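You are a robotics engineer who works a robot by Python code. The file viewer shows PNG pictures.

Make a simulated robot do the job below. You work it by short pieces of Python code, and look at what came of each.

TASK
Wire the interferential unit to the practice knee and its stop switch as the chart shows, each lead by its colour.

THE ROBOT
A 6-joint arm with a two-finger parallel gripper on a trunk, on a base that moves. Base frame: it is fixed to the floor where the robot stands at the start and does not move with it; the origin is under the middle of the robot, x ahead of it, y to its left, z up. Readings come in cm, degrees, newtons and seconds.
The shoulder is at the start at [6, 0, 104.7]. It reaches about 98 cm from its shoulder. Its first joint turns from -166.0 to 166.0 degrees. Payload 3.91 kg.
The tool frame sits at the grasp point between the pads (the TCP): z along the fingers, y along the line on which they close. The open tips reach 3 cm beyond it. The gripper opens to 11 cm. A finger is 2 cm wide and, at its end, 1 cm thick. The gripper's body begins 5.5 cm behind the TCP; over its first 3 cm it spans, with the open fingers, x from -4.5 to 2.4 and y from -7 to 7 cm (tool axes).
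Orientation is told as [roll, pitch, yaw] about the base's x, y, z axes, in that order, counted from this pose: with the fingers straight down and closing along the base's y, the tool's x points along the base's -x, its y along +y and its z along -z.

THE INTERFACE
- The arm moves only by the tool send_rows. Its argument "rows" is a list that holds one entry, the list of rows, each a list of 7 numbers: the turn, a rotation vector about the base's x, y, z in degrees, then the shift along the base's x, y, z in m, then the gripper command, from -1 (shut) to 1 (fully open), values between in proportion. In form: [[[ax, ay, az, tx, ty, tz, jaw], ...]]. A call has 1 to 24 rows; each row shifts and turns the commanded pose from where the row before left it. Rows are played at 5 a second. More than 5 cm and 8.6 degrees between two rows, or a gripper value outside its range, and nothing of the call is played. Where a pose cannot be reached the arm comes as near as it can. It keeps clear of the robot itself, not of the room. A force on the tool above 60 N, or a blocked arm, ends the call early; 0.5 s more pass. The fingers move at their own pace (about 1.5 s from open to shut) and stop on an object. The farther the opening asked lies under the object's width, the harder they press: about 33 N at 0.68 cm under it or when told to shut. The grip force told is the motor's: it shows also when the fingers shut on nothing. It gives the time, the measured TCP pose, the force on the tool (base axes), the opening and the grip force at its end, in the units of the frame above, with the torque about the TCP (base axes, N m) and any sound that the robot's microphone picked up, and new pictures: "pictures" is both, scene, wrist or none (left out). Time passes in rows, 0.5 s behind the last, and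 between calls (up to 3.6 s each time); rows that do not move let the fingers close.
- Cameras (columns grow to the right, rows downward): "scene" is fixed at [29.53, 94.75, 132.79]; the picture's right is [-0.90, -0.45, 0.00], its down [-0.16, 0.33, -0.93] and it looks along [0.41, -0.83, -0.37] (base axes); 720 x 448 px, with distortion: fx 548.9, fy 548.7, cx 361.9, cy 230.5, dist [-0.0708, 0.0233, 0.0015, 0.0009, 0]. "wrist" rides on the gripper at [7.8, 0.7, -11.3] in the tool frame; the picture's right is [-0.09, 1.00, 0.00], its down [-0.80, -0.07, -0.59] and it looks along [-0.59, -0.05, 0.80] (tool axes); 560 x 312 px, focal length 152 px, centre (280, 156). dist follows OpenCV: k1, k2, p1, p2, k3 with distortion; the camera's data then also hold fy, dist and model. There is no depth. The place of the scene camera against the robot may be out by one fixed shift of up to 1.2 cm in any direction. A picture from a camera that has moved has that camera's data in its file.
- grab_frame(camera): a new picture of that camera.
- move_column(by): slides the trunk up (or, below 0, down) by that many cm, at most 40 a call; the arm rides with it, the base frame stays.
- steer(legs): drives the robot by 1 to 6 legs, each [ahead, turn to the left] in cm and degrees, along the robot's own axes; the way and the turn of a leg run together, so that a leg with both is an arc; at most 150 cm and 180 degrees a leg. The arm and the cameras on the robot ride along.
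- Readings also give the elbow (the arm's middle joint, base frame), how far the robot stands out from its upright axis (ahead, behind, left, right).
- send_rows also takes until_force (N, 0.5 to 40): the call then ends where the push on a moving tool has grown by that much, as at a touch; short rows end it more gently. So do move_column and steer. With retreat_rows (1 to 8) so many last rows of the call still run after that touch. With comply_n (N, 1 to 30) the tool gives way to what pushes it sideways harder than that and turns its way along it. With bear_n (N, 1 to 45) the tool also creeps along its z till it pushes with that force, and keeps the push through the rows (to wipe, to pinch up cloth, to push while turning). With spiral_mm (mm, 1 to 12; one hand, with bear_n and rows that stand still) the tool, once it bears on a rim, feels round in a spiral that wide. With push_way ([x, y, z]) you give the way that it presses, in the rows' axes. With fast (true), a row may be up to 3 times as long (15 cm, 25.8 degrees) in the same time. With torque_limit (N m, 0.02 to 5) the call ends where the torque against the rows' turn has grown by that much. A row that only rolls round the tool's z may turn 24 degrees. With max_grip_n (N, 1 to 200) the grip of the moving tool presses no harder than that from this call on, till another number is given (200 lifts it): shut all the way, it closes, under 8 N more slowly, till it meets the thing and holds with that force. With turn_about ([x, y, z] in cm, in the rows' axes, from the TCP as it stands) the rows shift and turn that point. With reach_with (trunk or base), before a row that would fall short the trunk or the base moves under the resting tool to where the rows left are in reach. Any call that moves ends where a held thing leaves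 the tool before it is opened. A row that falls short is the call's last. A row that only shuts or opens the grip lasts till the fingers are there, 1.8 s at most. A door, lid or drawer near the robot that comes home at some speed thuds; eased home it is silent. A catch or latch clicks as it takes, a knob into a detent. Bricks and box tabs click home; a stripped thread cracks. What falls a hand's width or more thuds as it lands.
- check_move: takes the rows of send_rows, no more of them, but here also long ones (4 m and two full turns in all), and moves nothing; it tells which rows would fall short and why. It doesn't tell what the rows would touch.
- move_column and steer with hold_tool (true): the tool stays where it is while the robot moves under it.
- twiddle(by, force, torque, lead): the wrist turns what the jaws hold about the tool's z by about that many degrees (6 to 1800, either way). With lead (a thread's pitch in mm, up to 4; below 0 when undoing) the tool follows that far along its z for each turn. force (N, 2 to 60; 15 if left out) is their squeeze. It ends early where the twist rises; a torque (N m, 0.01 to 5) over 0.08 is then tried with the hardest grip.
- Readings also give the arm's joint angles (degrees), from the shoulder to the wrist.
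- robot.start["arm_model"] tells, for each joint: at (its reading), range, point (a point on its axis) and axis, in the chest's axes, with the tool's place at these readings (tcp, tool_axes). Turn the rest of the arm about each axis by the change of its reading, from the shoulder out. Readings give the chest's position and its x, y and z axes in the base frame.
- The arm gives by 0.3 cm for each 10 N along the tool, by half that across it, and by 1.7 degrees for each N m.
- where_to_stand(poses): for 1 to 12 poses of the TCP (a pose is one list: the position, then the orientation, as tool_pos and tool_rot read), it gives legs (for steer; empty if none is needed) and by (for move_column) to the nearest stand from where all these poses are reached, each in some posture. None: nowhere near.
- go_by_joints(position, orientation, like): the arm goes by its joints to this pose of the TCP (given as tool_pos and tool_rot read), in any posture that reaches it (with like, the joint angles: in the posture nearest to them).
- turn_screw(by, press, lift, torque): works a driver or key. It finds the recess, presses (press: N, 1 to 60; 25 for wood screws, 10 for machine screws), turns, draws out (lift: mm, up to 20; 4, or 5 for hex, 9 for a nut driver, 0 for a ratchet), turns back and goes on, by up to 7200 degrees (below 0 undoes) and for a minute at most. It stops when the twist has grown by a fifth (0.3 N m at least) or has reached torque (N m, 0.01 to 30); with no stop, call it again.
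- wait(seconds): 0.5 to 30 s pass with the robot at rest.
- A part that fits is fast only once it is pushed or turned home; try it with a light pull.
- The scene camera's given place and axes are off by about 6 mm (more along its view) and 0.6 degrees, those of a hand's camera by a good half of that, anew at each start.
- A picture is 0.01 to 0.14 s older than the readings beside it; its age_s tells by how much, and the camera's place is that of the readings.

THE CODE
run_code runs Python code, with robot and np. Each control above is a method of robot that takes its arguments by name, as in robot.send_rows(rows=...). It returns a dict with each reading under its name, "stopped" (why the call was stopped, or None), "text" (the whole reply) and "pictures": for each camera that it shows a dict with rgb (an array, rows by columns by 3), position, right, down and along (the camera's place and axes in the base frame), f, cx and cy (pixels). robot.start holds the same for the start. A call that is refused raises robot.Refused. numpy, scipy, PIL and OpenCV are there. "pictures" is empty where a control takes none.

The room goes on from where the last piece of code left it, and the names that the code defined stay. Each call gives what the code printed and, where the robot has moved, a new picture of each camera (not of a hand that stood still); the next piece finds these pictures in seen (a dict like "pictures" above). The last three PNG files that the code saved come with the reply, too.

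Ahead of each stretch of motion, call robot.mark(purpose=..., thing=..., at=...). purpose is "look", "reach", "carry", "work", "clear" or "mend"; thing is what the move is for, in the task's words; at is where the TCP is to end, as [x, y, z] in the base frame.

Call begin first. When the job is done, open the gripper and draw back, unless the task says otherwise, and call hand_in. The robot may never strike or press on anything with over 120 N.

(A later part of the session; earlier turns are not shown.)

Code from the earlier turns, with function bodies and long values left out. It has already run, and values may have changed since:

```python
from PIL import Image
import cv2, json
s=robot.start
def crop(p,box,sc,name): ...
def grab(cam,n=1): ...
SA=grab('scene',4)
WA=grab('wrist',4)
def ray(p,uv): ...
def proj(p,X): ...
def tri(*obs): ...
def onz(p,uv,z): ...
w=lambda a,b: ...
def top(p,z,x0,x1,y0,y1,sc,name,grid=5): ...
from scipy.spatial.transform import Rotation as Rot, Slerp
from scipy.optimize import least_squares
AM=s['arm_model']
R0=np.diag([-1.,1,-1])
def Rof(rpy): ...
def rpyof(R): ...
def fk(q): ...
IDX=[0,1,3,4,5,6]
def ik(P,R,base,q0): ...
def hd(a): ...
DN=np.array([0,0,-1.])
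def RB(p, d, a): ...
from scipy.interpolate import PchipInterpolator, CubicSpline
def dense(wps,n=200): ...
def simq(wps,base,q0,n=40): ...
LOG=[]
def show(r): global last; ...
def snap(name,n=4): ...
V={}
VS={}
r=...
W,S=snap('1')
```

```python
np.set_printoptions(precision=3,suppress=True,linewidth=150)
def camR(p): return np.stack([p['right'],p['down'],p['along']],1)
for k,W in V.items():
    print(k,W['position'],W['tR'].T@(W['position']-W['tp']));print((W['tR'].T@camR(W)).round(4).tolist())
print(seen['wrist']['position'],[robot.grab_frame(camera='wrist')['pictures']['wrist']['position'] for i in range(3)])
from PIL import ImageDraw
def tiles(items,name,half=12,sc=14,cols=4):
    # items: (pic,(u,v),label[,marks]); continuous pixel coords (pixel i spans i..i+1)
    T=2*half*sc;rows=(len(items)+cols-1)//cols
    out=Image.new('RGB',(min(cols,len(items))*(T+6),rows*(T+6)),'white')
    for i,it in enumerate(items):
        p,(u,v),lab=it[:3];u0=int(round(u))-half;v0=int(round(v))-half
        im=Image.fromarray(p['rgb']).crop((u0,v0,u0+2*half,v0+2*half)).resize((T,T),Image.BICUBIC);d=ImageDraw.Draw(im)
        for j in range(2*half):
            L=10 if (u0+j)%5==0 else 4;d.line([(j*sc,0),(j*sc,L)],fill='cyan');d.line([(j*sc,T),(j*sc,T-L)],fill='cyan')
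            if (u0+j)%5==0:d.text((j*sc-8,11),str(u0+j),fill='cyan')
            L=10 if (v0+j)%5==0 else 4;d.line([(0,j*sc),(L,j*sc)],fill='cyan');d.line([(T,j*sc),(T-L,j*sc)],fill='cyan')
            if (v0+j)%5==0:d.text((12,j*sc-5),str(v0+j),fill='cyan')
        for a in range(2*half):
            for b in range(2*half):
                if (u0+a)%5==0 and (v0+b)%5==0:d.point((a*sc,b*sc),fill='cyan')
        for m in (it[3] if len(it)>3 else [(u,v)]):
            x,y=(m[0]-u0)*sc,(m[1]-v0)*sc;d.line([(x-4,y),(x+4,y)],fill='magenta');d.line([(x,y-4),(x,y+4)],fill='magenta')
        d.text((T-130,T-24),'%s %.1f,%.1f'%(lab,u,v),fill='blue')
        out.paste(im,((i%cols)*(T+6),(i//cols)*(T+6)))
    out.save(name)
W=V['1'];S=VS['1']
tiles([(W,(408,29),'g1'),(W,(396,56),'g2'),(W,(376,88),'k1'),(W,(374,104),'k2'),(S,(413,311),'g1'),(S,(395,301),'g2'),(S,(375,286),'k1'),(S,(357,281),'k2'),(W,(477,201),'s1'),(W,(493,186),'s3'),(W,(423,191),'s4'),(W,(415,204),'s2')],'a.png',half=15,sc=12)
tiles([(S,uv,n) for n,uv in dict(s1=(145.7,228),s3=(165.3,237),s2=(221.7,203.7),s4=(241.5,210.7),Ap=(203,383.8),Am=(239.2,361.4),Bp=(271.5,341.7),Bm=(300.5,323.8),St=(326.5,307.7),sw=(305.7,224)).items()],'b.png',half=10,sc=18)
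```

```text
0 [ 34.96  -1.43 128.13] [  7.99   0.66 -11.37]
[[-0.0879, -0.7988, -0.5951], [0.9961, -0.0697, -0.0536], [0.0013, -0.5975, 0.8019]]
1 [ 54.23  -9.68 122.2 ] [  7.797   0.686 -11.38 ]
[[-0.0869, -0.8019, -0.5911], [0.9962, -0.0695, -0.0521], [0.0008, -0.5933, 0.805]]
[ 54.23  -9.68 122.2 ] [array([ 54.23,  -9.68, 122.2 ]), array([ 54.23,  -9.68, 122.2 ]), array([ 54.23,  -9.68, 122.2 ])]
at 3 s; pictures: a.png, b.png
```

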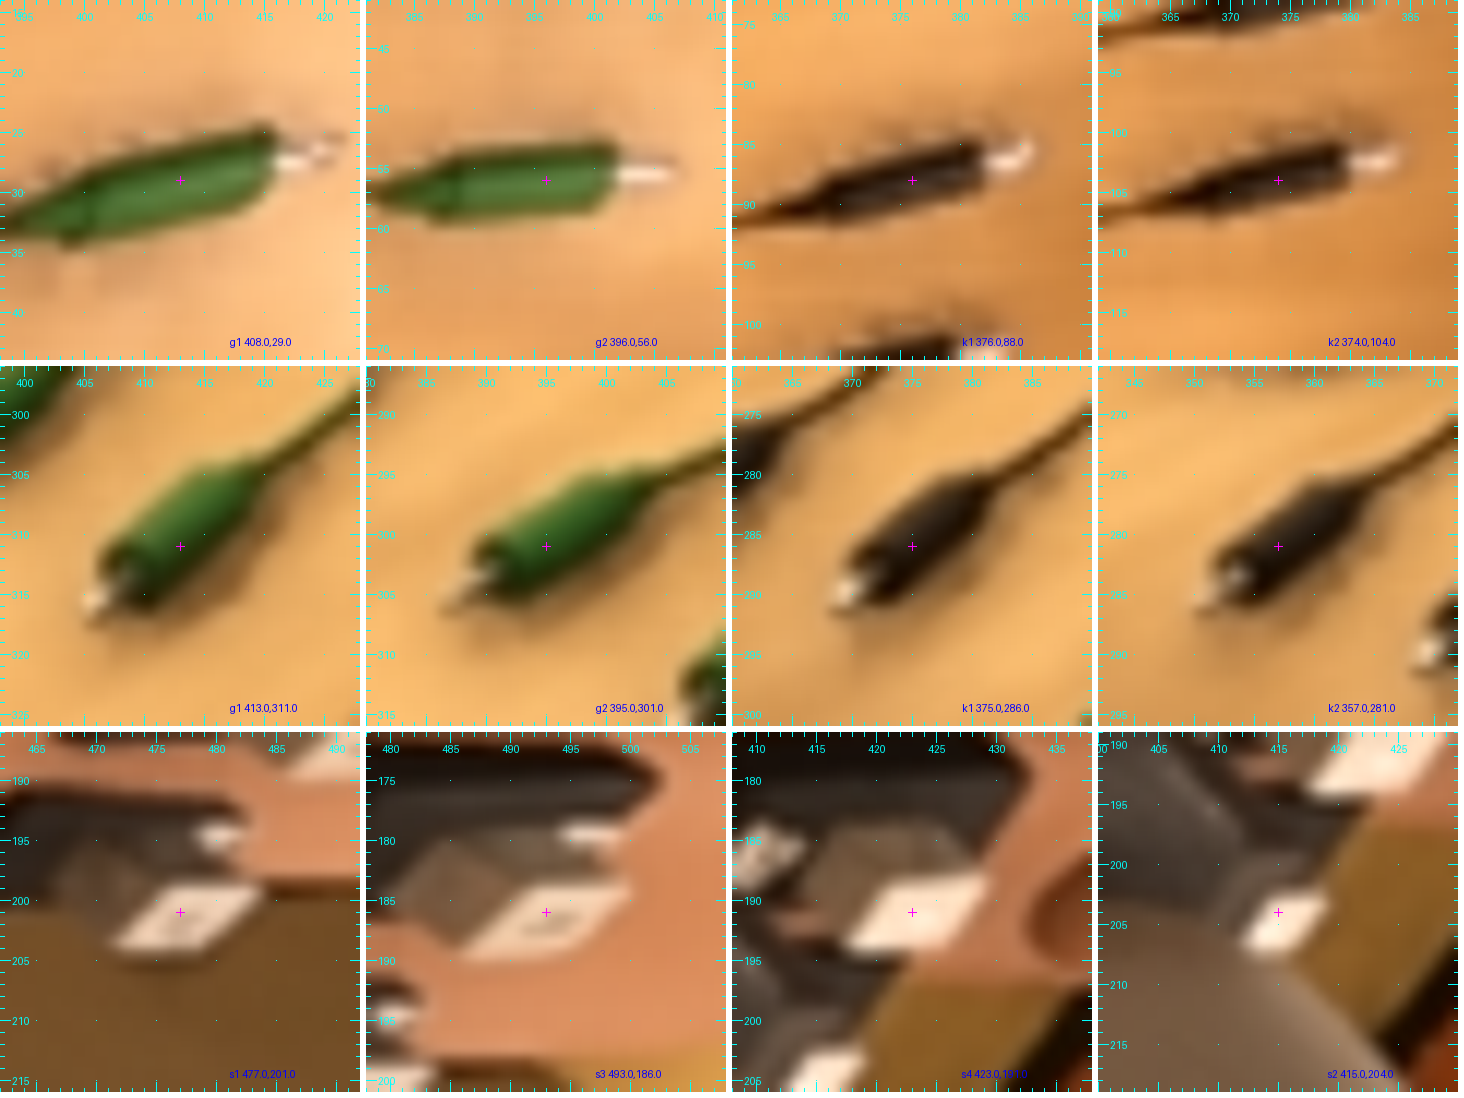

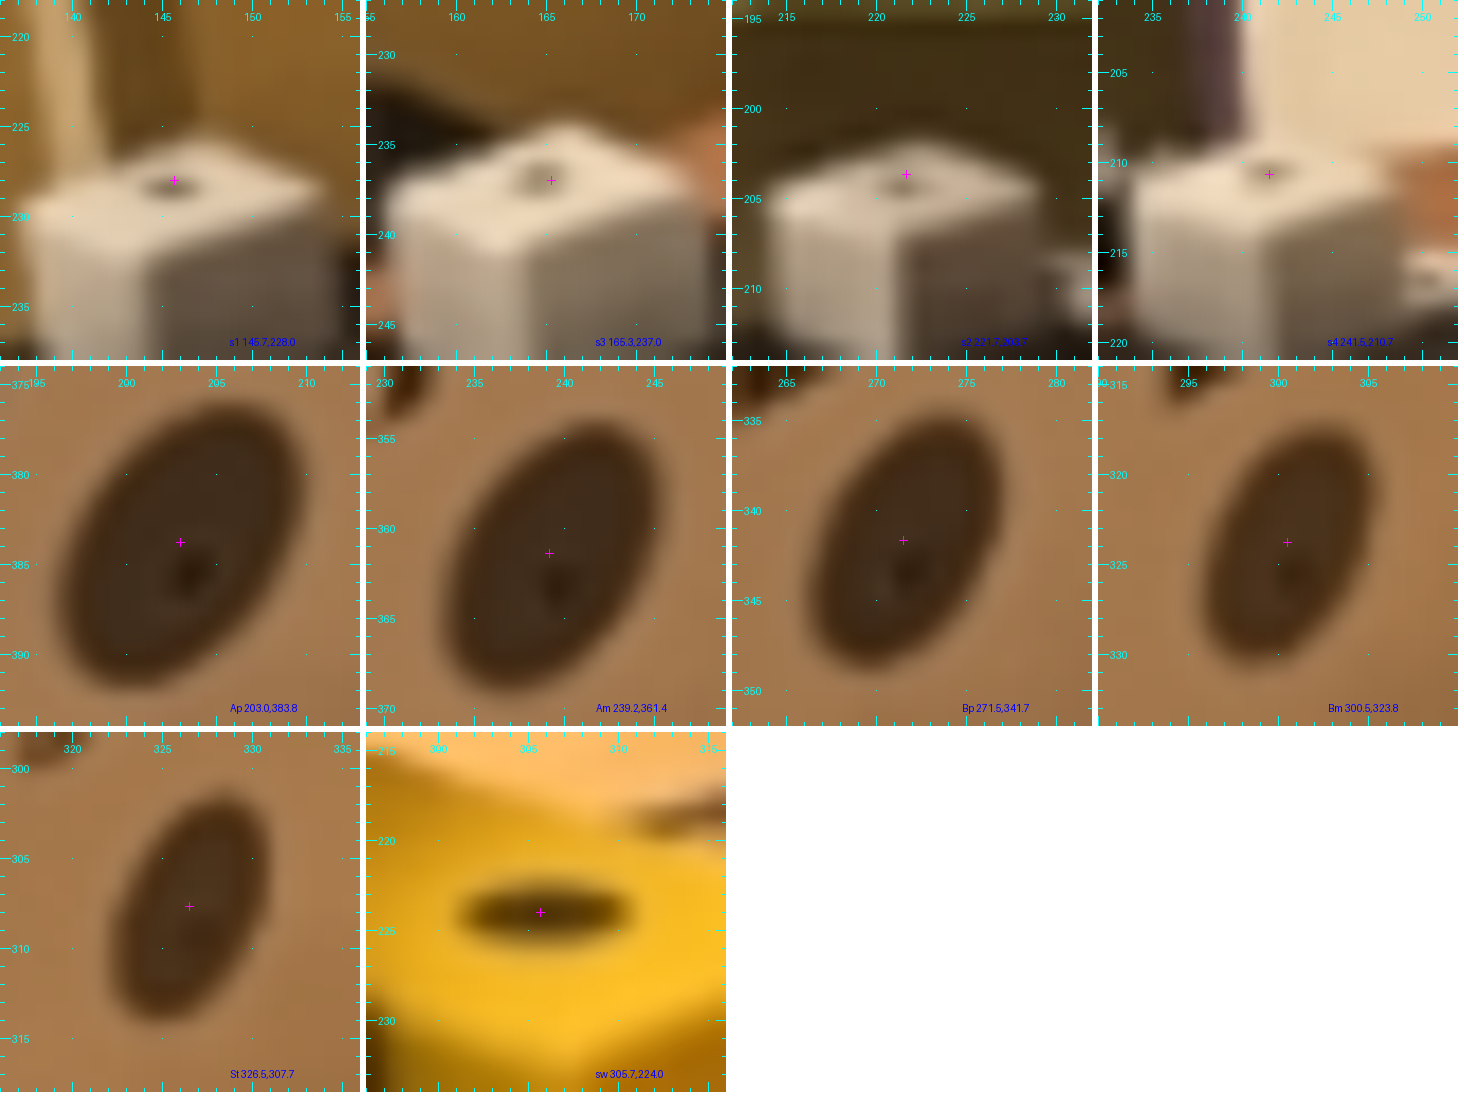

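```python
W=V['1'];S=VS['1'];W0=V['0']
tiles([(W,(224,138),'fL'),(W,(340,128),'fR'),(W,(71,44),'corner'),(W0,(105,91.4),'corner'),(S,(568.7,214.7),'corner'),(W,(456,159),'t4'),(W,(515,73),'t2'),(S,(338.7,258.5),'t2'),(S,(262,232),'t4'),(VS['0'],(548,126),'f'),(S,(446,135),'f'),(S,(470,127),'f')],'a.png',half=15,sc=12)
tiles([(W0,uv,n) for n,uv in dict(Ap=w(1248,358),Am=w(1189,355),Bp=w(1130,351),Bm=w(1069,347),k1=w(803,331),k2=w(795,360)).items()]+[(W,(308,153),'o1'),(W,(307,162),'o2'),(S,(355,237),'o1'),(S,(343,233),'o2')],'b.png',half=10,sc=18)
```

```text
at 3 s; pictures: a.png, b.png
```

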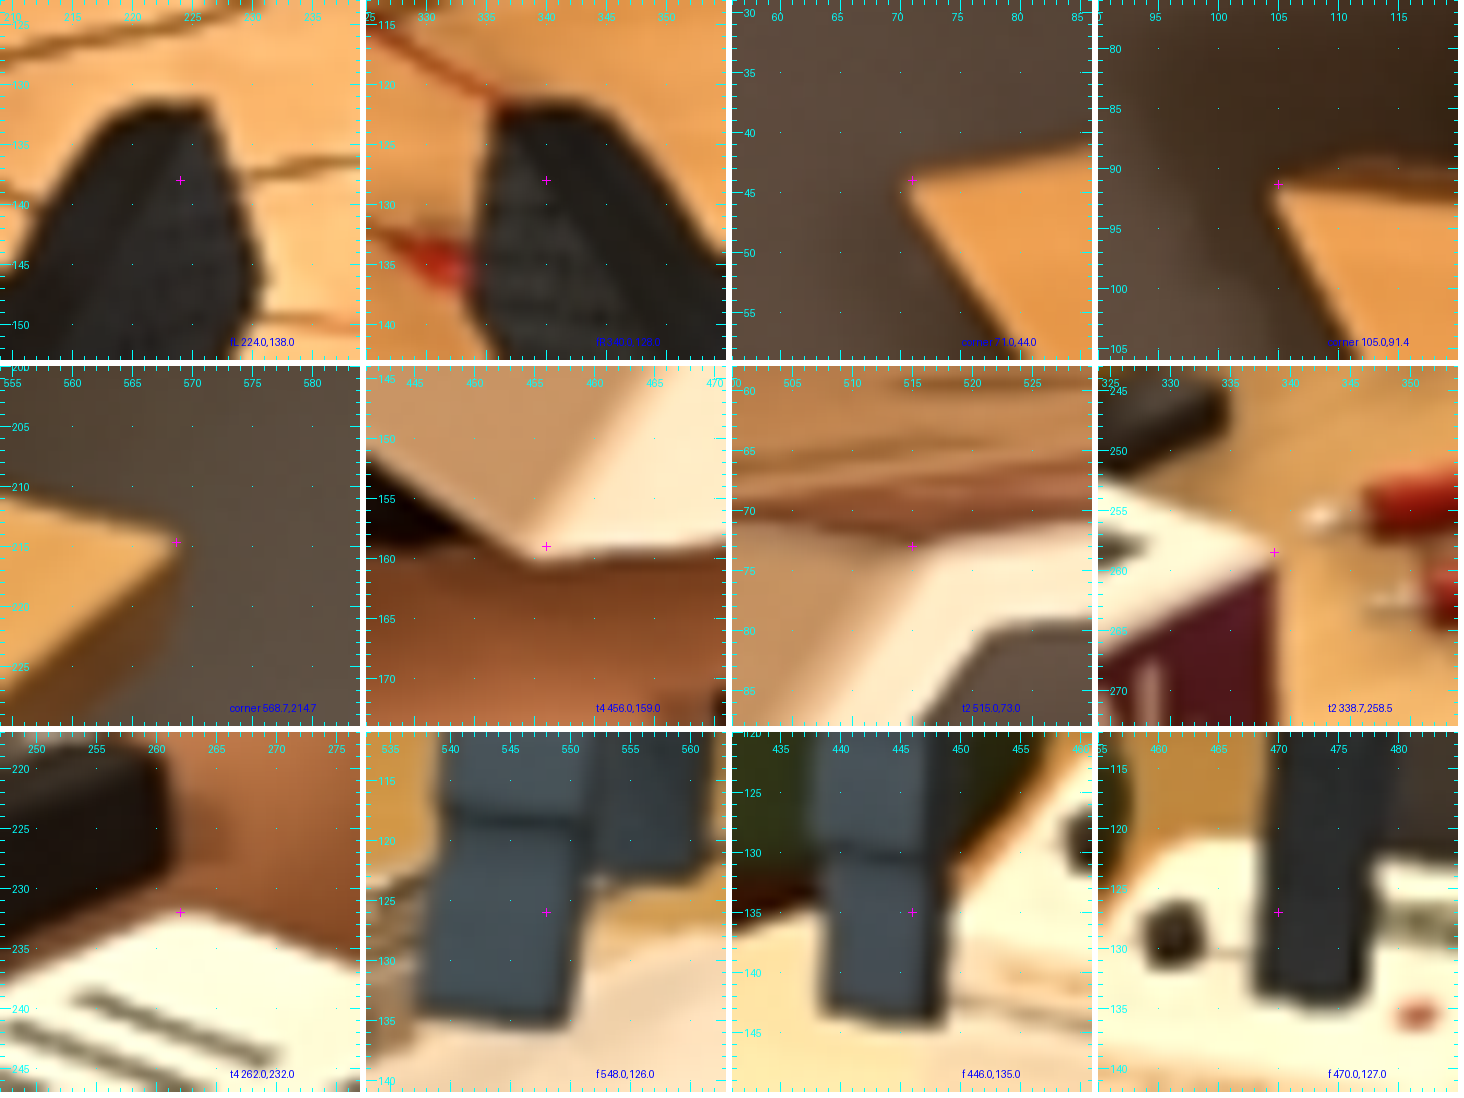

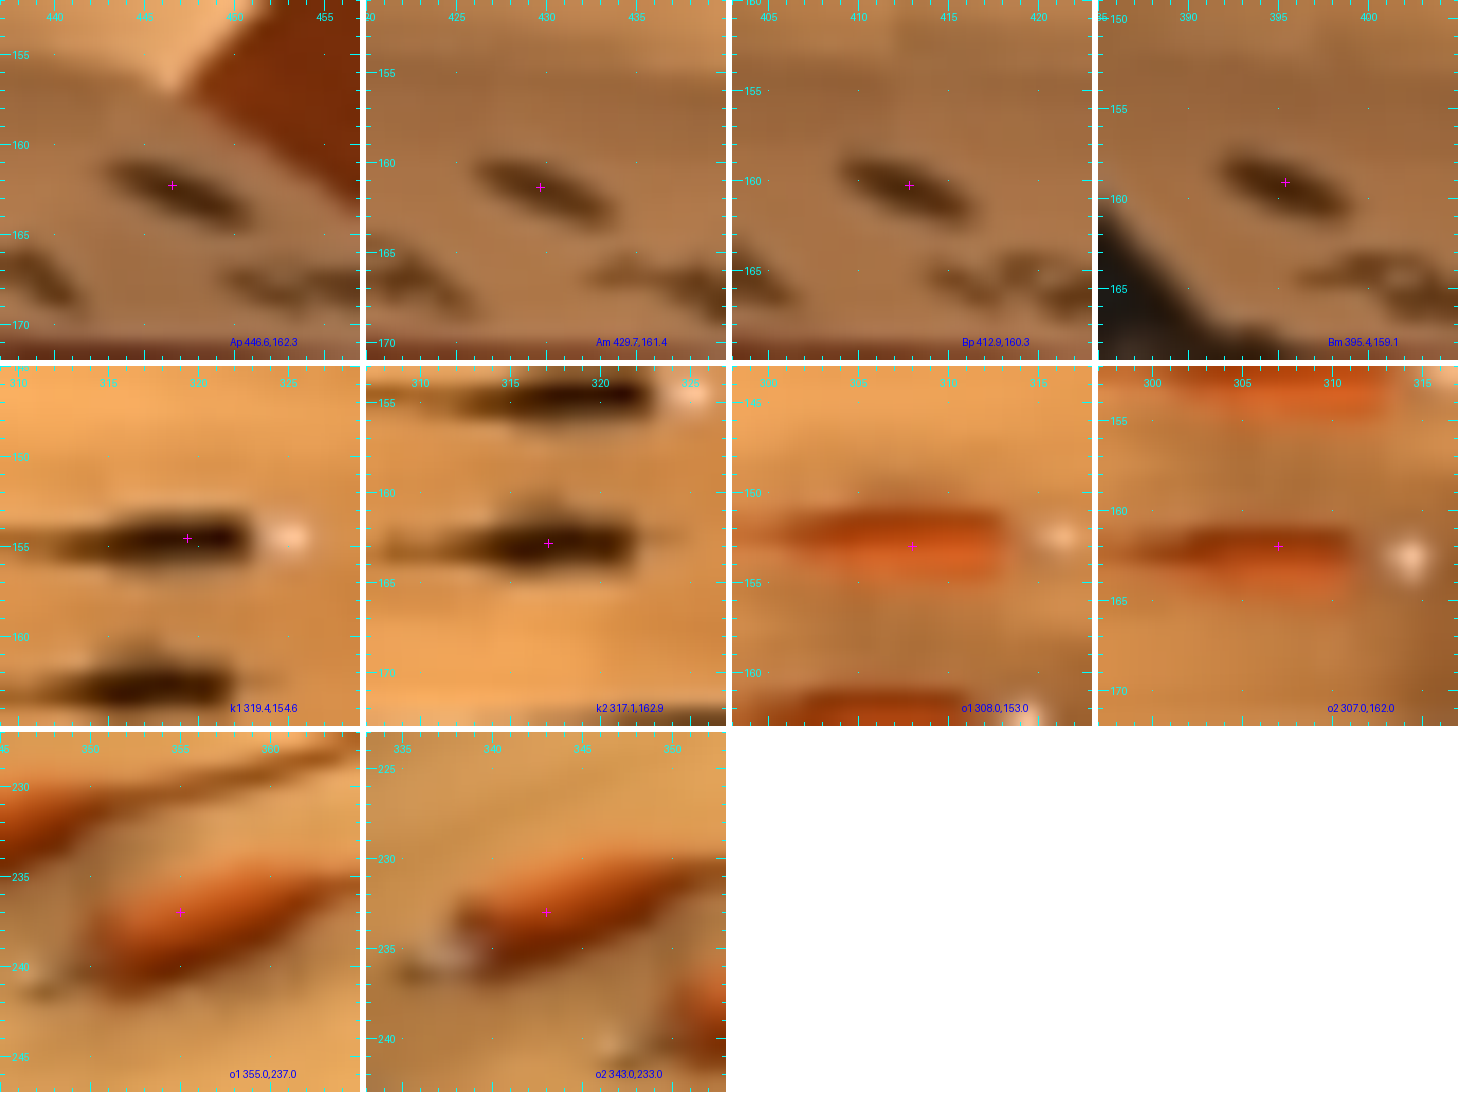

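```python
MP=np.array([7.83,0.685,-11.33])
_a=np.radians(5);_b=np.arcsin(.5954)
MR=Rot.from_euler('z',_a).as_matrix()@np.array([[0,-np.cos(_b),-np.sin(_b)],[1,0,0],[0,-np.sin(_b),np.cos(_b)]])
OBS={}   # (view, point)->(u,v,sig); view 'S' = scene
def ob(view,sig=.4,**k):
    for n,uv in k.items(): OBS[(view,n)]=(uv[0],uv[1],sig)
ob('S',.4,s1=(145.4,228.4),s3=(164.8,237.1),s2=(221.5,204.2),s4=(241.5,210.9),Ap=(203,383.9),Am=(239.3,361.5),Bp=(271.6,341.8),Bm=(300.6,323.9),St=(326.6,307.7),sw=(305.9,224.1),corner=(569.2,214.7))
ob('S',.6,g1=(409,313.5),g2=(391.6,302.8),k1=(372.2,288.3),k2=(354.1,283.2),o1=(351.5,238.9),o2=(339.2,234.5))
ob('0',.4,Ap=(446.9,162.6),Am=(429.9,161.5),Bp=(412.8,160.5),Bm=(395.4,159.4),corner=(104.5,91.2))
ob('0',.6,k1=(322.8,154.4),k2=(321.6,162.7))
ob('1',.5,g1=(415.2,27.3),g2=(401.2,55.4),k1=(381.5,86.7),k2=(379.5,102.6),o1=(312.9,153.0),o2=(311,162.8),corner=(70.2,43.7),s1=(477.5,201.4),s3=(493.2,186.4),s4=(423.5,191.2))
FW=[((1,-5.5,3),(226.3,131.2)),((1,5.5,3),(335.2,121.6)),((-1,-5.5,3),(231,146.2)),((-1,5.5,3),(333.3,137.5))]  # tool pts in wrist image
FS=[('0',(-1,6.5,-0+3),(537,134.8)),('0',(1,6.5,3),(549,135.8)),('1',(-1,6.5,3),(438.4,143.9)),('1',(1,6.5,3),(447.5,144.8)),('1',(-1,-5.5,3),(467.8,134.2)),('1',(1,-5.5,3),(476,135.3))]
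PRI=[]  # extra residual functions of the point dict
def mkcam(base,pos,R):
    c=dict(base);c['position']=pos;c['right'],c['down'],c['along']=R.T;return c
def E(v): return cv2.Rodrigues(np.radians(np.asarray(v,float)))[0]
def Lg(R): return np.degrees(cv2.Rodrigues(R)[0].ravel())
PT={};CAL={};C={}
SIGT=[.08,.12];SIGC=[.08,.12]
def tpose(k):
    W=V[k];Rc=camR(W)@MR.T;Rc=Rot.from_matrix(Rc).as_matrix()
    return W['tp'],W['tR'],W['position'],Rc
def ba(verbose=True):
    views=sorted({v for v,n in OBS if v!='S'}|{f[0] for f in FS});names=sorted({n for v,n in OBS})
    for n in names:
        if n not in PT: PT[n]=tri(*[(SA if v=='S' else V[v],o[:2]) for (v,m),o in OBS.items() if m==n])[0]
    x0=np.r_[CAL.get('S',np.zeros(6)),CAL.get('M',np.zeros(6)),np.concatenate([CAL.get('v'+v,np.zeros(6)) for v in views]),np.concatenate([PT[n] for n in names])]
    TP={v:tpose(v) for v in views};nv=len(views)
    by={v:([names.index(n) for (vv,n) in OBS if vv==v],np.array([o for (vv,n),o in OBS.items() if vv==v])) for v in views+['S']}
    def cams(x):
        c={'S':mkcam(SA,SA['position']+x[:3],E(x[3:6])@camR(SA))}
        mp=MP+x[6:9];mr=E(x[9:12])@MR;c['M']=mkcam(WA,mp,mr)
        for i,v in enumerate(views):
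            d=x[12+6*i:18+6*i];p=TP[v][0]+d[:3];R=E(d[3:])@TP[v][1]
            c[v]=mkcam(V[v],p+R@mp,R@mr);c[v]['tp']=p;c[v]['tR']=R
        return c
    def f(x):
        c=cams(x);X=x[12+6*nv:].reshape(-1,3)
        r=[x[:3]/.9,x[3:6]/.6,x[6:9]/.25,x[9:12]/.3]
        for i,v in enumerate(views):
            d=x[12+6*i:18+6*i]
            r+=[d[:3]/SIGT[0],d[3:]/SIGT[1],(c[v]['tp']+c[v]['tR']@MP-TP[v][2])/SIGC[0],Lg(c[v]['tR']@TP[v][3].T)/SIGC[1]]
        for v,(ii,o) in by.items():
            if len(ii): r.append(((proj(c[v],X[ii])-o[:,:2])/o[:,2:]).ravel())
        for t,uv in FW:r.append((proj(c['M'],t)-uv)/.7)
        for v,t,uv in FS:r.append((proj(c['S'],c[v]['tp']+c[v]['tR']@np.array(t))-uv)/.8)
        D=dict(zip(names,X))
        for g in PRI:r.append(np.atleast_1d(g(D)))
        return np.concatenate(r)
    o=least_squares(f,x0,loss='soft_l1',f_scale=2,diff_step=None,jac=lambda x:numjac(f,x),max_nfev=12);x=o.x
    CAL['S']=x[:6];CAL['M']=x[6:12]
    for i,v in enumerate(views):CAL['v'+v]=x[12+6*i:18+6*i]
    PT.update(dict(zip(names,x[12+6*nv:].reshape(-1,3))));C.update(cams(x))
    sd=np.sqrt(np.diag(np.linalg.inv(o.jac.T@o.jac)))
    if verbose:
        print('cost',round(o.cost,1),'dof',len(o.fun)-len(x),'S',x[:6],'M',x[6:12],'sdM',sd[6:12])
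        for v in views[-4:]:print(' view',v,CAL['v'+v])
        for i,n in enumerate(names):
            if verbose is True or n in verbose: print(' ',n,PT[n],sd[12+6*nv+3*i:15+6*nv+3*i].round(2))
        for (v,n),oo in OBS.items():
            e=proj(C[v],PT[n])-oo[:2]
            if np.abs(e).max()>2*oo[2]:print('  res',v,n,e)
def numjac(f,x):
    f0=f(x);J=np.empty((len(f0),len(x)))
    for i in range(len(x)):
        y=x.copy();y[i]+=2e-3;J[:,i]=(f(y)-f0)/2e-3
    return J
US=['Ap','Am','Bp','Bm','St']
PRI.append(lambda D:np.concatenate([(D[US[i]]-2*D[US[i+1]]+D[US[i+2]])/.01 for i in range(3)]+[[(D['Ap'][2]-D['St'][2])/.02]]))
FLAT=['g1','g2','k1','k2','o1','o2']
PRI.append(lambda D:(lambda z:(z-z.mean())/.03)(np.array([D[n][2] for n in FLAT if n in D])))
for n,z in dict(s2=97,St=88.2,sw=88.7).items(): PT[n]=onz(SA,OBS[('S',n)][:2],z)
PRI.append(lambda D:[(D['s2'][2]-D['s4'][2])/.05,(D['s1'][2]-D['s3'][2])/.05,(D['sw'][2]-88.7)/3])
ba()
print([ (proj(C['M'],t)-uv) for t,uv in FW]);print([proj(C['S'],C[v]['tp']+C[v]['tR']@np.array(t))-uv for v,t,uv in FS])
z=PT['g1'][2]
for uv in [(421,25.9),(415.2,27.3),(400,31.2),(394,32.4),(408,25.6),(408,32.4)]:print(onz(C['1'],uv,z))
```

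```text
cost 272.6 dof 68 S [-0.06  -0.143 -0.201  0.051  0.231  0.053] M [ 0.017 -0.049 -0.184 -0.079 -0.109  0.147] sdM [0.097 0.098 0.139 0.225 0.243 0.22 ]
 view 0 [-0.035 -0.066  0.113  0.003 -0.076 -0.097]
 view 1 [-0.121 -0.008  0.219  0.055 -0.006 -0.01 ]
  Am [72.045 46.208 88.293] [0.33 0.38 0.35]
  Ap [73.004 52.398 88.296] [0.35 0.42 0.35]
  Bm [70.126 33.825 88.247] [0.29 0.32 0.35]
  Bp [71.086 40.017 88.282] [0.3  0.34 0.35]
  St [69.167 27.633 88.302] [0.28 0.32 0.35]
  corner [ 41.452 -51.579  82.979] [0.25 0.47 0.41]
  g1 [59.328 16.09  83.947] [0.21 0.27 0.32]
  g2 [63.49  14.171 84.059] [0.22 0.25 0.3 ]
  k1 [68.819 10.902 84.017] [0.24 0.22 0.3 ]
  k2 [72.669 10.762 84.069] [0.26 0.22 0.3 ]
  o1 [82.92  -7.71  84.407] [0.34 0.23 0.33]
  o2 [86.73  -8.911 84.312] [0.36 0.24 0.32]
  s1 [103.1    31.948  96.951] [0.47 0.39 0.34]
  s2 [101.498  13.792  96.952] [1.06 1.19 0.31]
  s3 [97.293 33.083 96.924] [0.43 0.38 0.34]
  s4 [93.846 16.6   96.99 ] [0.39 0.28 0.31]
  sw [91.95  -2.522 88.632] [4.32 6.73 3.  ]
  res S s1 [1.143 1.843]
  res S s3 [1.121 1.216]
  res S s2 [-0.641 -2.413]
  res S s4 [0.909 0.711]
  res S Ap [0.883 1.358]
  res S St [-0.329 -1.349]
  res S sw [-0.554 -1.965]
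  res S corner [-3.038 -0.438]
  res S g1 [-0.191 -2.05 ]
  res S g2 [-0.204 -1.971]
  res 0 Bm [-1.346  0.693]
  res 1 s1 [0.604 1.156]
  res 1 s3 [0.75  1.445]
[array([ 1.284, -1.255]), array([-1.655, -0.523]), array([ 1.788, -0.328]), array([-1.938,  0.688])]
[array([-6.087,  3.361]), array([-5.466,  3.701]), array([-5.081,  3.416]), array([-5.273,  4.035]), array([-4.961,  3.156]), array([-4.671,  3.369])]
[59.437 17.24  83.947]
[59.344 16.208 83.947]
[59.133 13.471 83.947]
[58.991 12.365 83.947]
[58.663 14.818 83.947]
[59.789 15.015 83.947]
at 3 s; pictures: none, as the robot has not moved
```

```python
def gn(f,x,it=8):
    for i in range(it):
        r=f(x);J=numjac(f,x);wt=1/np.sqrt(1+(r/2)**2) if i>0 else np.ones_like(r)
        H=J.T@(J*wt[:,None]);dx=-np.linalg.solve(H+1e-6*np.eye(len(x)),J.T@(r*wt));x=x+dx
        if np.abs(dx).max()<3e-3:break
    return x,f(x),H
def ba(verbose=True):
    views=sorted({v for v,n in OBS if v!='S'}|{f[0] for f in FS},key=lambda k:list(V).index(k));names=sorted({n for v,n in OBS})
    for n in names:
        if n not in PT: PT[n]=tri(*[(SA if v=='S' else V[v],o[:2]) for (v,m),o in OBS.items() if m==n])[0]
    x0=np.r_[CAL.get('S',np.zeros(6)),CAL.get('M',np.zeros(6)),np.concatenate([CAL.get('v'+v,np.zeros(6)) for v in views]),np.concatenate([PT[n] for n in names]),CAL.get('F',np.zeros(3))]
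    TP={v:tpose(v) for v in views};nv=len(views)
    by={v:([names.index(n) for (vv,n) in OBS if vv==v],np.array([o for (vv,n),o in OBS.items() if vv==v])) for v in views+['S']}
    def cams(x):
        c={'S':mkcam(SA,SA['position']+x[:3],E(x[3:6])@camR(SA))}
        mp=MP+x[6:9];mr=E(x[9:12])@MR;c['M']=mkcam(WA,mp,mr)
        for i,v in enumerate(views):
            d=x[12+6*i:18+6*i];p=TP[v][0]+d[:3];R=E(d[3:])@TP[v][1]
            c[v]=mkcam(V[v],p+R@mp,R@mr);c[v]['tp']=p;c[v]['tR']=R
        return c
    def f(x):
        c=cams(x);X=x[12+6*nv:-3].reshape(-1,3);F=x[-3:]
        r=[x[:3]/.9,x[3:6]/.6,x[6:9]/.25,x[9:12]/.3,F/[.05,.1,.1]]
        for i,v in enumerate(views):
            d=x[12+6*i:18+6*i]
            r+=[d[:3]/SIGT[0],d[3:]/SIGT[1],(c[v]['tp']+c[v]['tR']@MP-TP[v][2])/SIGC[0],Lg(c[v]['tR']@TP[v][3].T)/SIGC[1]]
        for v,(ii,o) in by.items():
            if len(ii): r.append(((proj(c[v],X[ii])-o[:,:2])/o[:,2:]).ravel())
        for t,uv in FW:r.append((proj(c['M'],t+np.sign(t)*F)-uv)/.6)
        for v,t,uv in FS:r.append((proj(c['S'],c[v]['tp']+c[v]['tR']@(t+np.sign(t)*F))-uv)/.8)
        D=dict(zip(names,X))
        for g in PRI:r.append(np.atleast_1d(g(D)))
        return np.concatenate(r)
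    x,rr,H=gn(f,x0)
    CAL['S']=x[:6];CAL['M']=x[6:12];CAL['F']=x[-3:]
    for i,v in enumerate(views):CAL['v'+v]=x[12+6*i:18+6*i]
    PT.update(dict(zip(names,x[12+6*nv:-3].reshape(-1,3))));C.update(cams(x))
    sd=np.sqrt(np.diag(np.linalg.inv(H+1e-6*np.eye(len(x)))))
    if verbose:
        print('chi2',round(rr@rr,1),'dof',len(rr)-len(x),'S',x[:6],'\nM',x[6:12],'sdM',sd[6:12],'F',x[-3:])
        for v in views[-4:]:print(' view',v,CAL['v'+v])
        for i,n in enumerate(names):
            if verbose is True or n in verbose: print(' ',n,PT[n],sd[12+6*nv+3*i:15+6*nv+3*i].round(2))
        for (v,n),oo in OBS.items():
            e=proj(C[v],PT[n])-oo[:2]
            if np.abs(e).max()>2*oo[2]:print('  res',v,n,e)
ba()
F=CAL['F']
print([ (proj(C['M'],t+np.sign(t)*F)-uv) for t,uv in FW]);print([proj(C['S'],C[v]['tp']+C[v]['tR']@(t+np.sign(t)*F))-uv for v,t,uv in FS])
z=PT['g1'][2]
for uv in [(421,25.9),(415.2,27.3),(400,31.2),(394,32.4),(408,25.6),(408,32.4)]:print(onz(C['1'],uv,z))
```

```text
chi2 16.7 dof 68 S [ 0.185  0.484 -0.703  0.042  0.803  0.49 ] 
M [-0.109 -0.115  0.052 -0.276 -0.011  0.156] sdM [0.079 0.066 0.135 0.18  0.195 0.179] F [-0.054  0.073 -0.016]
 view 0 [-0.066 -0.008  0.015 -0.038 -0.059 -0.011]
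 view 1 [ 0.004 -0.011  0.033  0.013  0.057  0.006]
  Am [72.416 47.061 87.323] [0.26 0.28 0.26]
  Ap [73.459 53.154 87.323] [0.28 0.31 0.26]
  Bm [70.331 34.873 87.322] [0.22 0.24 0.26]
  Bp [71.374 40.967 87.323] [0.24 0.26 0.26]
  St [69.289 28.78  87.323] [0.21 0.22 0.26]
  corner [ 41.64  -52.08   81.989] [0.2  0.35 0.31]
  g1 [59.644 16.849 82.71 ] [0.16 0.2  0.21]
  g2 [63.901 14.907 82.714] [0.16 0.2  0.21]
  k1 [69.464 11.428 82.708] [0.18 0.18 0.21]
  k2 [73.413 11.283 82.71 ] [0.19 0.18 0.21]
  o1 [84.141 -7.747 82.714] [0.24 0.2  0.21]
  o2 [87.999 -8.946 82.709] [0.27 0.21 0.21]
  s1 [104.114  32.779  95.796] [0.35 0.28 0.26]
  s2 [100.877  16.086  95.76 ] [0.4  0.34 0.23]
  s3 [98.161 33.96  95.783] [0.32 0.27 0.25]
  s4 [94.905 17.274 95.76 ] [0.28 0.21 0.23]
  sw [90.096  2.073 88.7  ] [4.19 6.46 3.  ]
[array([-0.127, -0.36 ]), array([ 0.032, -0.041]), array([ 0.28 , -0.046]), array([-0.276,  0.528])]
[array([ 0.301, -0.072]), array([0.262, 0.297]), array([-0.163, -0.293]), array([-0.844,  0.302]), array([ 0.223, -0.225]), array([ 0.046, -0.026])]
[59.724 17.893 82.71 ]
[59.628 16.836 82.71 ]
[59.411 14.031 82.71 ]
[59.267 12.899 82.71 ]
[58.931 15.412 82.71 ]
[60.083 15.612 82.71 ]
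at 3 s; pictures: none, as the robot has not moved
```

```python
def jaw(o): return float(np.clip(-1+2*o/11,-1,1))
def curbase():
    b=last['robot x, y, heading'];return (20.08,-1.22,-11.6,last['chest position'][2])
CMD=dict(p=C['1']['tp'].copy(),R=Rof(last['tool_rot']),j=1.0)
def plan(wps,j=None,v=4.5,wv=8.0,jv=14,jwin=(0,.7),nmin=2,ease=True):
    wps=[(CMD['p'],CMD['R'])]+list(wps);n=120
    P,Rs,_,_=dense(wps,n)
    Q,e=simq(wps,curbase(),last['joint angles'],30)
    Qd=PchipInterpolator(np.linspace(0,1,30),Q)(np.linspace(0,1,n))
    c=np.maximum.reduce([np.linalg.norm(np.diff(P,axis=0),axis=1)/v,np.degrees((Rs[1:]*Rs[:-1].inv()).magnitude())/wv,np.abs(np.diff(Qd,axis=0)).max(1)/jv])+1e-6
    c=np.r_[0,np.cumsum(c)];N=nmin
    while True:
        k=np.arange(N);wgt=np.minimum(1,np.minimum((k+1)/2.5,(N-k)/3.2)) if ease else np.ones(N)
        if wgt.sum()>=c[-1]:break
        N+=1
    tt=np.interp(np.cumsum(wgt)/wgt.sum()*c[-1],c,np.arange(n)).clip(0,n-1)
    Pn=np.stack([np.interp(tt,np.arange(n),P[:,i]) for i in range(3)],1);Rn=Slerp(np.arange(n),Rs)(tt).as_matrix()
    rows=[];p,R=CMD['p'],CMD['R'];j=CMD['j'] if j is None else j
    for i in range(N):
        f=np.clip(((i+1)/N-jwin[0])/(jwin[1]-jwin[0]),0,1)
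        rows.append([*map(float,Lg(Rn[i]@R.T)),*map(float,(Pn[i]-p)/100),float(CMD['j']+(j-CMD['j'])*f)]);p,R=Pn[i],Rn[i]
    rg=np.array(AM['range']);marg=np.minimum(Q-rg[:,0],rg[:,1]-Q)[:,IDX].min()
    print('plan rows',N,'ikerr %.2f'%e,'joint margin %.0f'%marg,'min|q5| %.0f'%np.abs(Q[:,5]).min())
    assert e<.05 and marg>0
    return rows
def send(rows,**k):
    for i in range(0,len(rows),24):
        ch=rows[i:i+24];r=robot.send_rows(rows=[ch],**k)
        if r['stopped']:
            CMD.update(p=np.array(r['tool_pos']),R=Rof(r['tool_rot']),j=ch[-1][6]);break
        for w_ in ch: CMD['R']=E(w_[:3])@CMD['R'];CMD['p']=CMD['p']+np.array(w_[3:6])*100;CMD['j']=w_[6]
    show(r);print('  meas-cmd',np.array(r['tool_pos'])-CMD['p'],Lg(Rof(r['tool_rot'])@CMD['R'].T));LOG.append((dict(CMD),r));return r
def go(wps,**k): return send(plan(wps,**k))
RAD=.58
def ptd(a):
    sa,ca=np.sin(np.radians(a)),np.cos(np.radians(a));return np.array([-ca,0,sa]),np.array([sa,0,ca])
def front_t(a,sb,h=.1):
    p,d=ptd(a);return np.array([1,0,3.])+sb*p-(RAD-h)*d
def gpose(front,head,a,sb,h=.1):
    R=RB(hd(head),DN,a);return np.array(front)-R@front_t(a,sb,h),R
UP=-DN
P,R=gpose(PT['g1'],85.3,15,2.6);print(P,rpyof(R))
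rows=plan([(P+[0.5,-6,13],E([0,0,-18])@R),(P+UP*4,R)],j=jaw(3.2))
print(robot.check_move(rows=[rows])['text'])
robot.mark(purpose='reach',thing='green lead plug for unit B+',at=P.tolist())
send(rows)
W,S=snap('2');crop(W,(140,40,420,200),5,'a.png')
```

```text
[59.446 14.447 85.387] [  0.  -15.   85.3]
plan rows 15 ikerr 0.00 joint margin 12 min|q5| 31
every row is in reach
{'stopped': None, 'clock': 6.9, 'tool_pos': [59.68, 14.6, 89.36], 'tool_rot': [0.0, -14.8, 85.5], 'contact_force': [0.3, 0.2, -0.6], 'moment': [-0.01, -0.02, 0.03], 'opening': 3.16, 'grip_force': 0.1, 'joint angles': [-31.2, 10.3, 0.0, 134.8, 26.5, 31.3, -88.1]}
["joints allow a turn about the tool's z of: [260.0, -80.0]"]
  meas-cmd [ 0.234  0.153 -0.027] [-0.199  0.016  0.2  ]
at 7 s; pictures: scene, wrist, a.png
```

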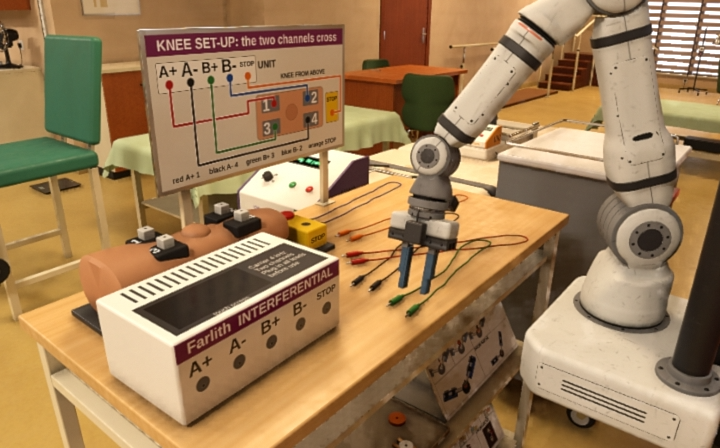

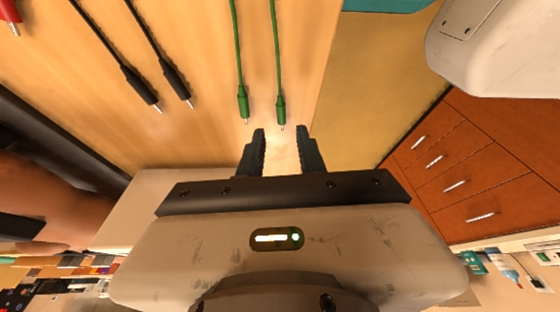

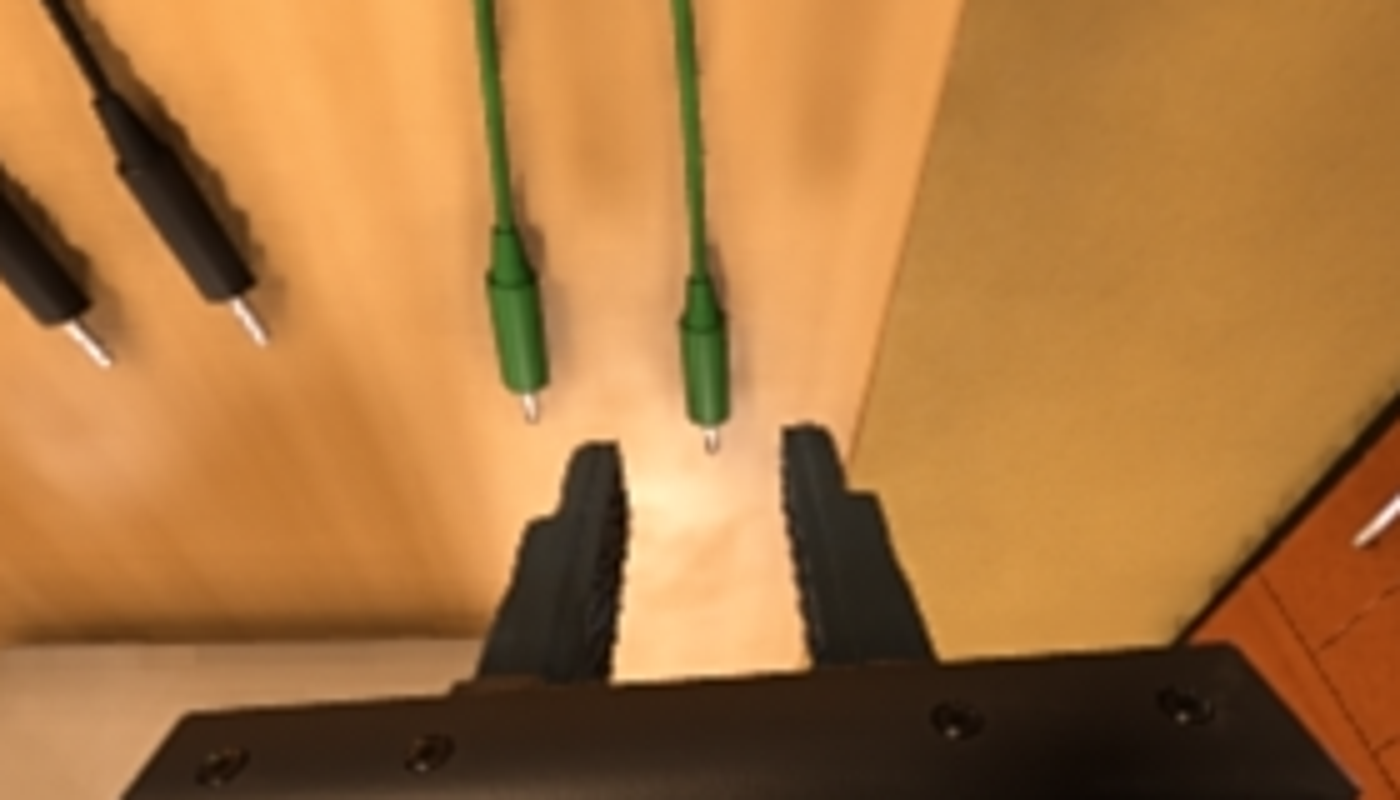

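```python
PG=dict(L=2.8,r=.58,cone=1.2,pin=1.2,rp=.14)
def rings(front,p,g=None):
    g=g or PG;p=p/np.linalg.norm(p);a=np.cross(p,[.3,.5,.81]);a/=np.linalg.norm(a);b=np.cross(p,a)
    th=np.linspace(0,2*np.pi,32,endpoint=False);c=np.outer(np.cos(th),a)+np.outer(np.sin(th),b)
    R_=lambda s_,r:front+p*s_+c*r
    return [np.r_[R_(0,g['r']),R_(-g['L'],g['r'])],np.r_[R_(-g['L'],.47),R_(-g['L']-g['cone'],.24)],np.r_[R_(0,g['rp']),R_(g['pin'],g['rp'])]]
def hulls(cam,front,p,g=None): return [cv2.convexHull(proj(cam,x).astype(np.float32))[:,0] for x in rings(np.array(front),np.array(p,float),g)]
def overlay(cam,cen,half=25,sc=12,plugs=(),pts=(),gamma=1):
    u0=int(cen[0])-half;v0=int(cen[1])-half;T=2*half*sc
    a=(255*(cam['rgb']/255.)**gamma).astype(np.uint8)
    im=Image.fromarray(a).crop((u0,v0,u0+2*half,v0+2*half)).resize((T,T),Image.BICUBIC);d=ImageDraw.Draw(im)
    for j in range(2*half):
        L=10 if (u0+j)%5==0 else 4;d.line([(j*sc,0),(j*sc,L)],fill='cyan')
        if (u0+j)%5==0:d.text((j*sc-8,11),str(u0+j),fill='cyan')
        L=10 if (v0+j)%5==0 else 4;d.line([(0,j*sc),(L,j*sc)],fill='cyan')
        if (v0+j)%5==0:d.text((12,j*sc-5),str(v0+j),fill='cyan')
    for f_,p in plugs:
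        for h in hulls(cam,f_,p):
            q=[tuple(x) for x in (h-[u0,v0])*sc];d.line(q+q[:1],fill='magenta')
    for X in pts:
        x,y=(proj(cam,X)-[u0,v0])*sc;d.line([(x-5,y),(x+5,y)],fill='yellow');d.line([(x,y-5),(x,y+5)],fill='yellow')
    d.text((T-120,T-14),'origin %d,%d x%d'%(u0,v0,sc),fill='cyan')
    return im
def row(ims,name):
    out=Image.new('RGB',(sum(i.width for i in ims),max(i.height for i in ims)));x=0
    for i in ims: out.paste(i,(x,0));x+=i.width
    out.save(name)
def wcam(name):
    if name in C and 'v'+name in CAL: return C[name]
    tp,tR,cp,Rc=tpose(name);R=E(Lg(Rc@tR.T)*.5)@tR;p=(tp+cp-R@MP)/2
    c=mkcam(V[name],p+R@C['M']['position'],R@camR(C['M']));c['tp']=p;c['tR']=R;return c
def scam(name): c=dict(C['S']);c['rgb']=VS[name]['rgb'];return c
def tcam(name): c=dict(C['M']);c['rgb']=V[name]['rgb'];return c
for k in V: tp,tR,cp,Rc=tpose(k);print(k,cp-Rc@MP-tp,Lg(Rc@tR.T))
c=wcam('2');HD=dict(g1=85.3,g2=77,k1=89,k2=87)
row([overlay(c,proj(c,PT[n]-hd(HD[n])*1.4),h,sc,plugs=[(PT[n],hd(HD[n]))]) for n,h,sc in (('g1',25,12),('g2',25,12))],'a.png')
row([overlay(c,proj(c,PT[n]-hd(HD[n])*1.4),h,sc,plugs=[(PT[n],hd(HD[n]))]) for n,h,sc in (('k1',30,10),('k2',30,10))],'b.png')
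```

```text
0 [-0.132 -0.048  0.061] [-0.088 -0.143 -0.043]
1 [ 0.002 -0.003  0.03 ] [0.    0.155 0.018]
2 [-0.042 -0.18  -0.105] [-0.174 -0.037 -0.045]
at 7 s; pictures: a.png, b.png
```

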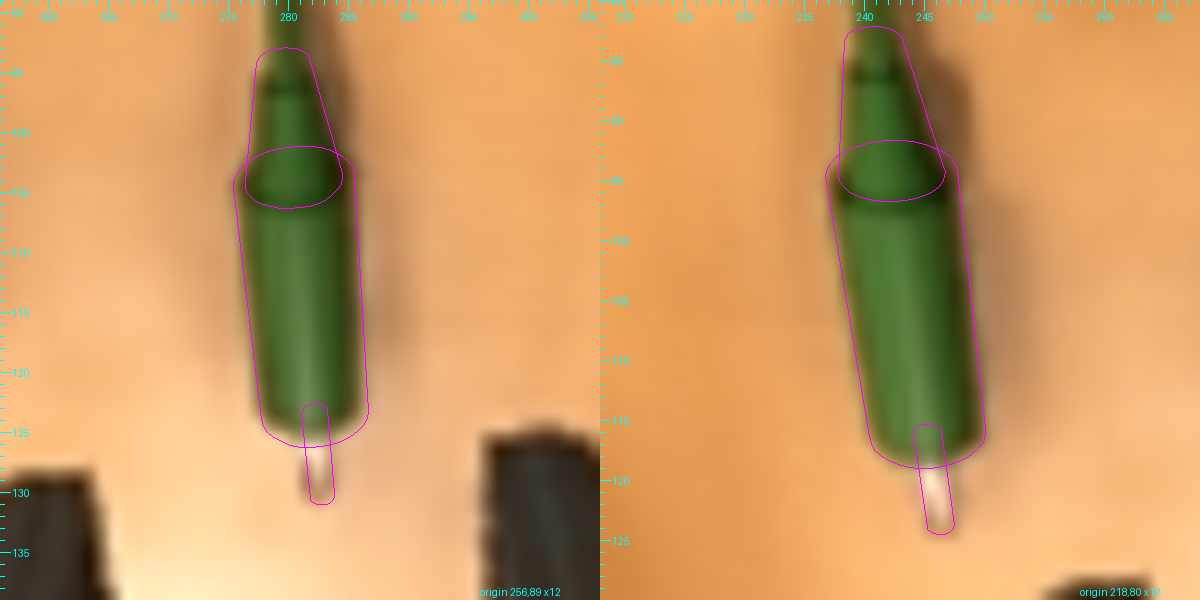

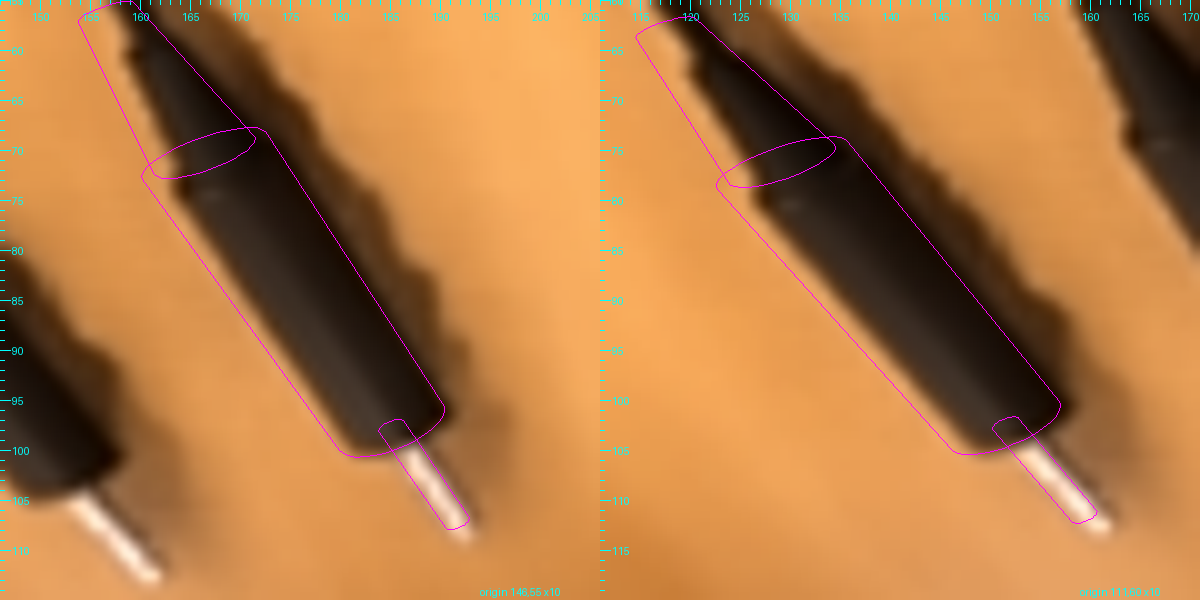

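```python
PG.update(L=2.6,r=.55,cone=1.0,pin=1.35,rp=.13);RAD=.55
ob('2',.5,g1=(281.9,122.5),g2=(245.1,115.6),k1=(185.8,97.6),k2=(152.7,102.6))
FW+=[((1,-1.58,3),(263.6,128.0)),((1,1.58,3),(296.1,125.1))]
ba(['g1','g2','Bp','s3'])
P,R=gpose(PT['g1'],85.3,15,2.5,0);print(P)
off=C['2']['tp']-CMD['p'];print('off',off)
CMD['p']=CMD['p']+off*.6
rows=plan([(P-UP*.35,R)],v=.5,ease=False)
r=send(rows+[[0,0,0,0,0,.001,CMD['j']]],until_force=3,retreat_rows=1)
```

```text
chi2 22.8 dof 86 S [ 0.159  0.776 -0.67   0.027  0.836  0.48 ] 
M [-0.083 -0.097  0.033 -0.225 -0.029  0.182] sdM [0.067 0.054 0.11  0.134 0.155 0.159] F [-0.057  0.085 -0.013]
 view 0 [-0.079 -0.002  0.012 -0.029 -0.042 -0.005]
 view 1 [ 0.017 -0.017  0.021  0.     0.043  0.008]
 view 2 [-0.026 -0.083 -0.026 -0.058 -0.022 -0.034]
  Bp [71.449 41.059 87.198] [0.19 0.2  0.21]
  g1 [59.67  16.85  82.589] [0.08 0.13 0.17]
  g2 [63.949 14.923 82.595] [0.09 0.12 0.17]
  s3 [98.301 34.05  95.685] [0.26 0.22 0.18]
[59.481 14.547 85.196]
off [ 0.208  0.07  -0.053]
plan rows 10 ikerr 0.00 joint margin 10 min|q5| 24
{'stopped': "stopped in row 11: the force on the tool changed by as much as was asked; the commanded pose now lies on the row's line, as far along as the tool got", 'clock': 9.6, 'tool_pos': [59.62, 14.68, 85.19], 'tool_rot': [0.0, -14.8, 85.4], 'contact_force': [0.8, -0.3, 0.7], 'moment': [0.02, 0.04, -0.02], 'opening': 3.16, 'grip_force': 0.1, 'joint angles': [-31.5, 16.0, 0.0, 136.6, 33.6, 24.8, -95.7]}
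["joints allow a turn about the tool's z of: [270.0, -70.0]", "stopped in row 11: the force on the tool changed by as much as was asked; the commanded pose now lies on the row's line, as far along as the tool got"]
  meas-cmd [0. 0. 0.] [0. 0. 0.]
at 10 s; pictures: scene, wrist
```

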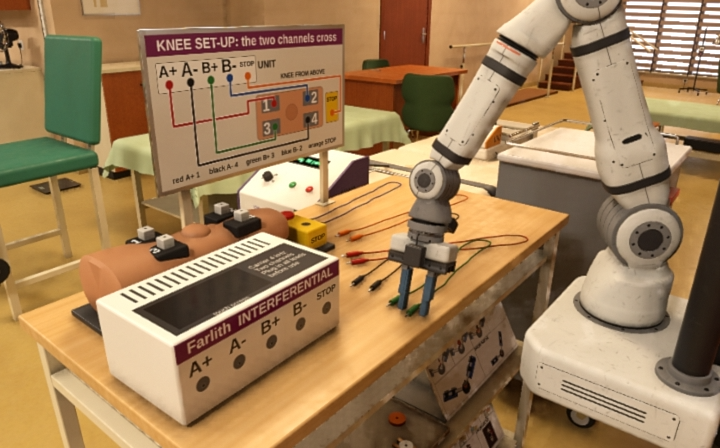

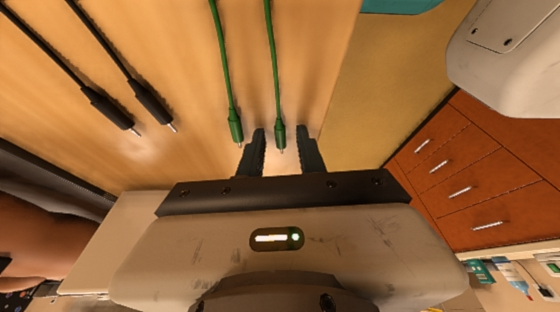

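```python
W,S=snap('3');c=wcam('3');print(c['tp'],rpyof(c['tR']))
ft=c['tR'].T@(PT['g1']-c['tp']);print('front in tool',ft,front_t(15,2.5))
i1=overlay(c,(281,135),25,12,plugs=[(PT['g1'],hd(85.3))])
if abs(ft[1])<.3:
    send([[0,0,0,0,0,0,-1]])
    W,S=snap('4');c=wcam('4');print(c['tp'],rpyof(c['tR']))
    ft[1]=0
    i2=overlay(tcam('4'),(281,135),25,12,plugs=[(ft,ptd(15)[0])])
    row([i1,i2],'a.png')
    sc_=scam('4');X=c['tp']+c['tR']@ft
    row([overlay(sc_,proj(sc_,X),20,15,plugs=[(X,c['tR']@ptd(15)[0])],pts=[c['tp']+c['tR']@np.array([a,b*(W['open']/2+1),3]) for a in (-1,1) for b in(-1,1)]),overlay(wcam('3'),(150,112),30,10,plugs=[(PT['k1'],hd(88)),(PT['k2'],hd(86))])],'b.png')
```

```text
[59.555 14.598 85.123] [ -0.018 -14.803  85.371]
front in tool [-1.532  0.068  3.026] [-1.531  0.     3.212]
{'stopped': None, 'clock': 10.6, 'tool_pos': [59.36, 14.61, 85.09], 'tool_rot': [0.0, -14.8, 85.4], 'contact_force': [-0.3, -0.8, 0.3], 'moment': [0.0, -0.03, 0.0], 'opening': 1.07, 'grip_force': 33.1, 'joint angles': [-31.4, 15.9, 0.0, 136.8, 33.6, 24.8, -95.9]}
['mean force: [-0.17, 0.23, 0.96]', "joints allow a turn about the tool's z of: [270.0, -70.0]"]
  meas-cmd [-0.26 -0.07 -0.1 ] [0. 0. 0.]
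[59.365 14.554 85.063] [ -0.    -14.743  85.403]
at 11 s; pictures: scene, wrist, a.png, b.png
```

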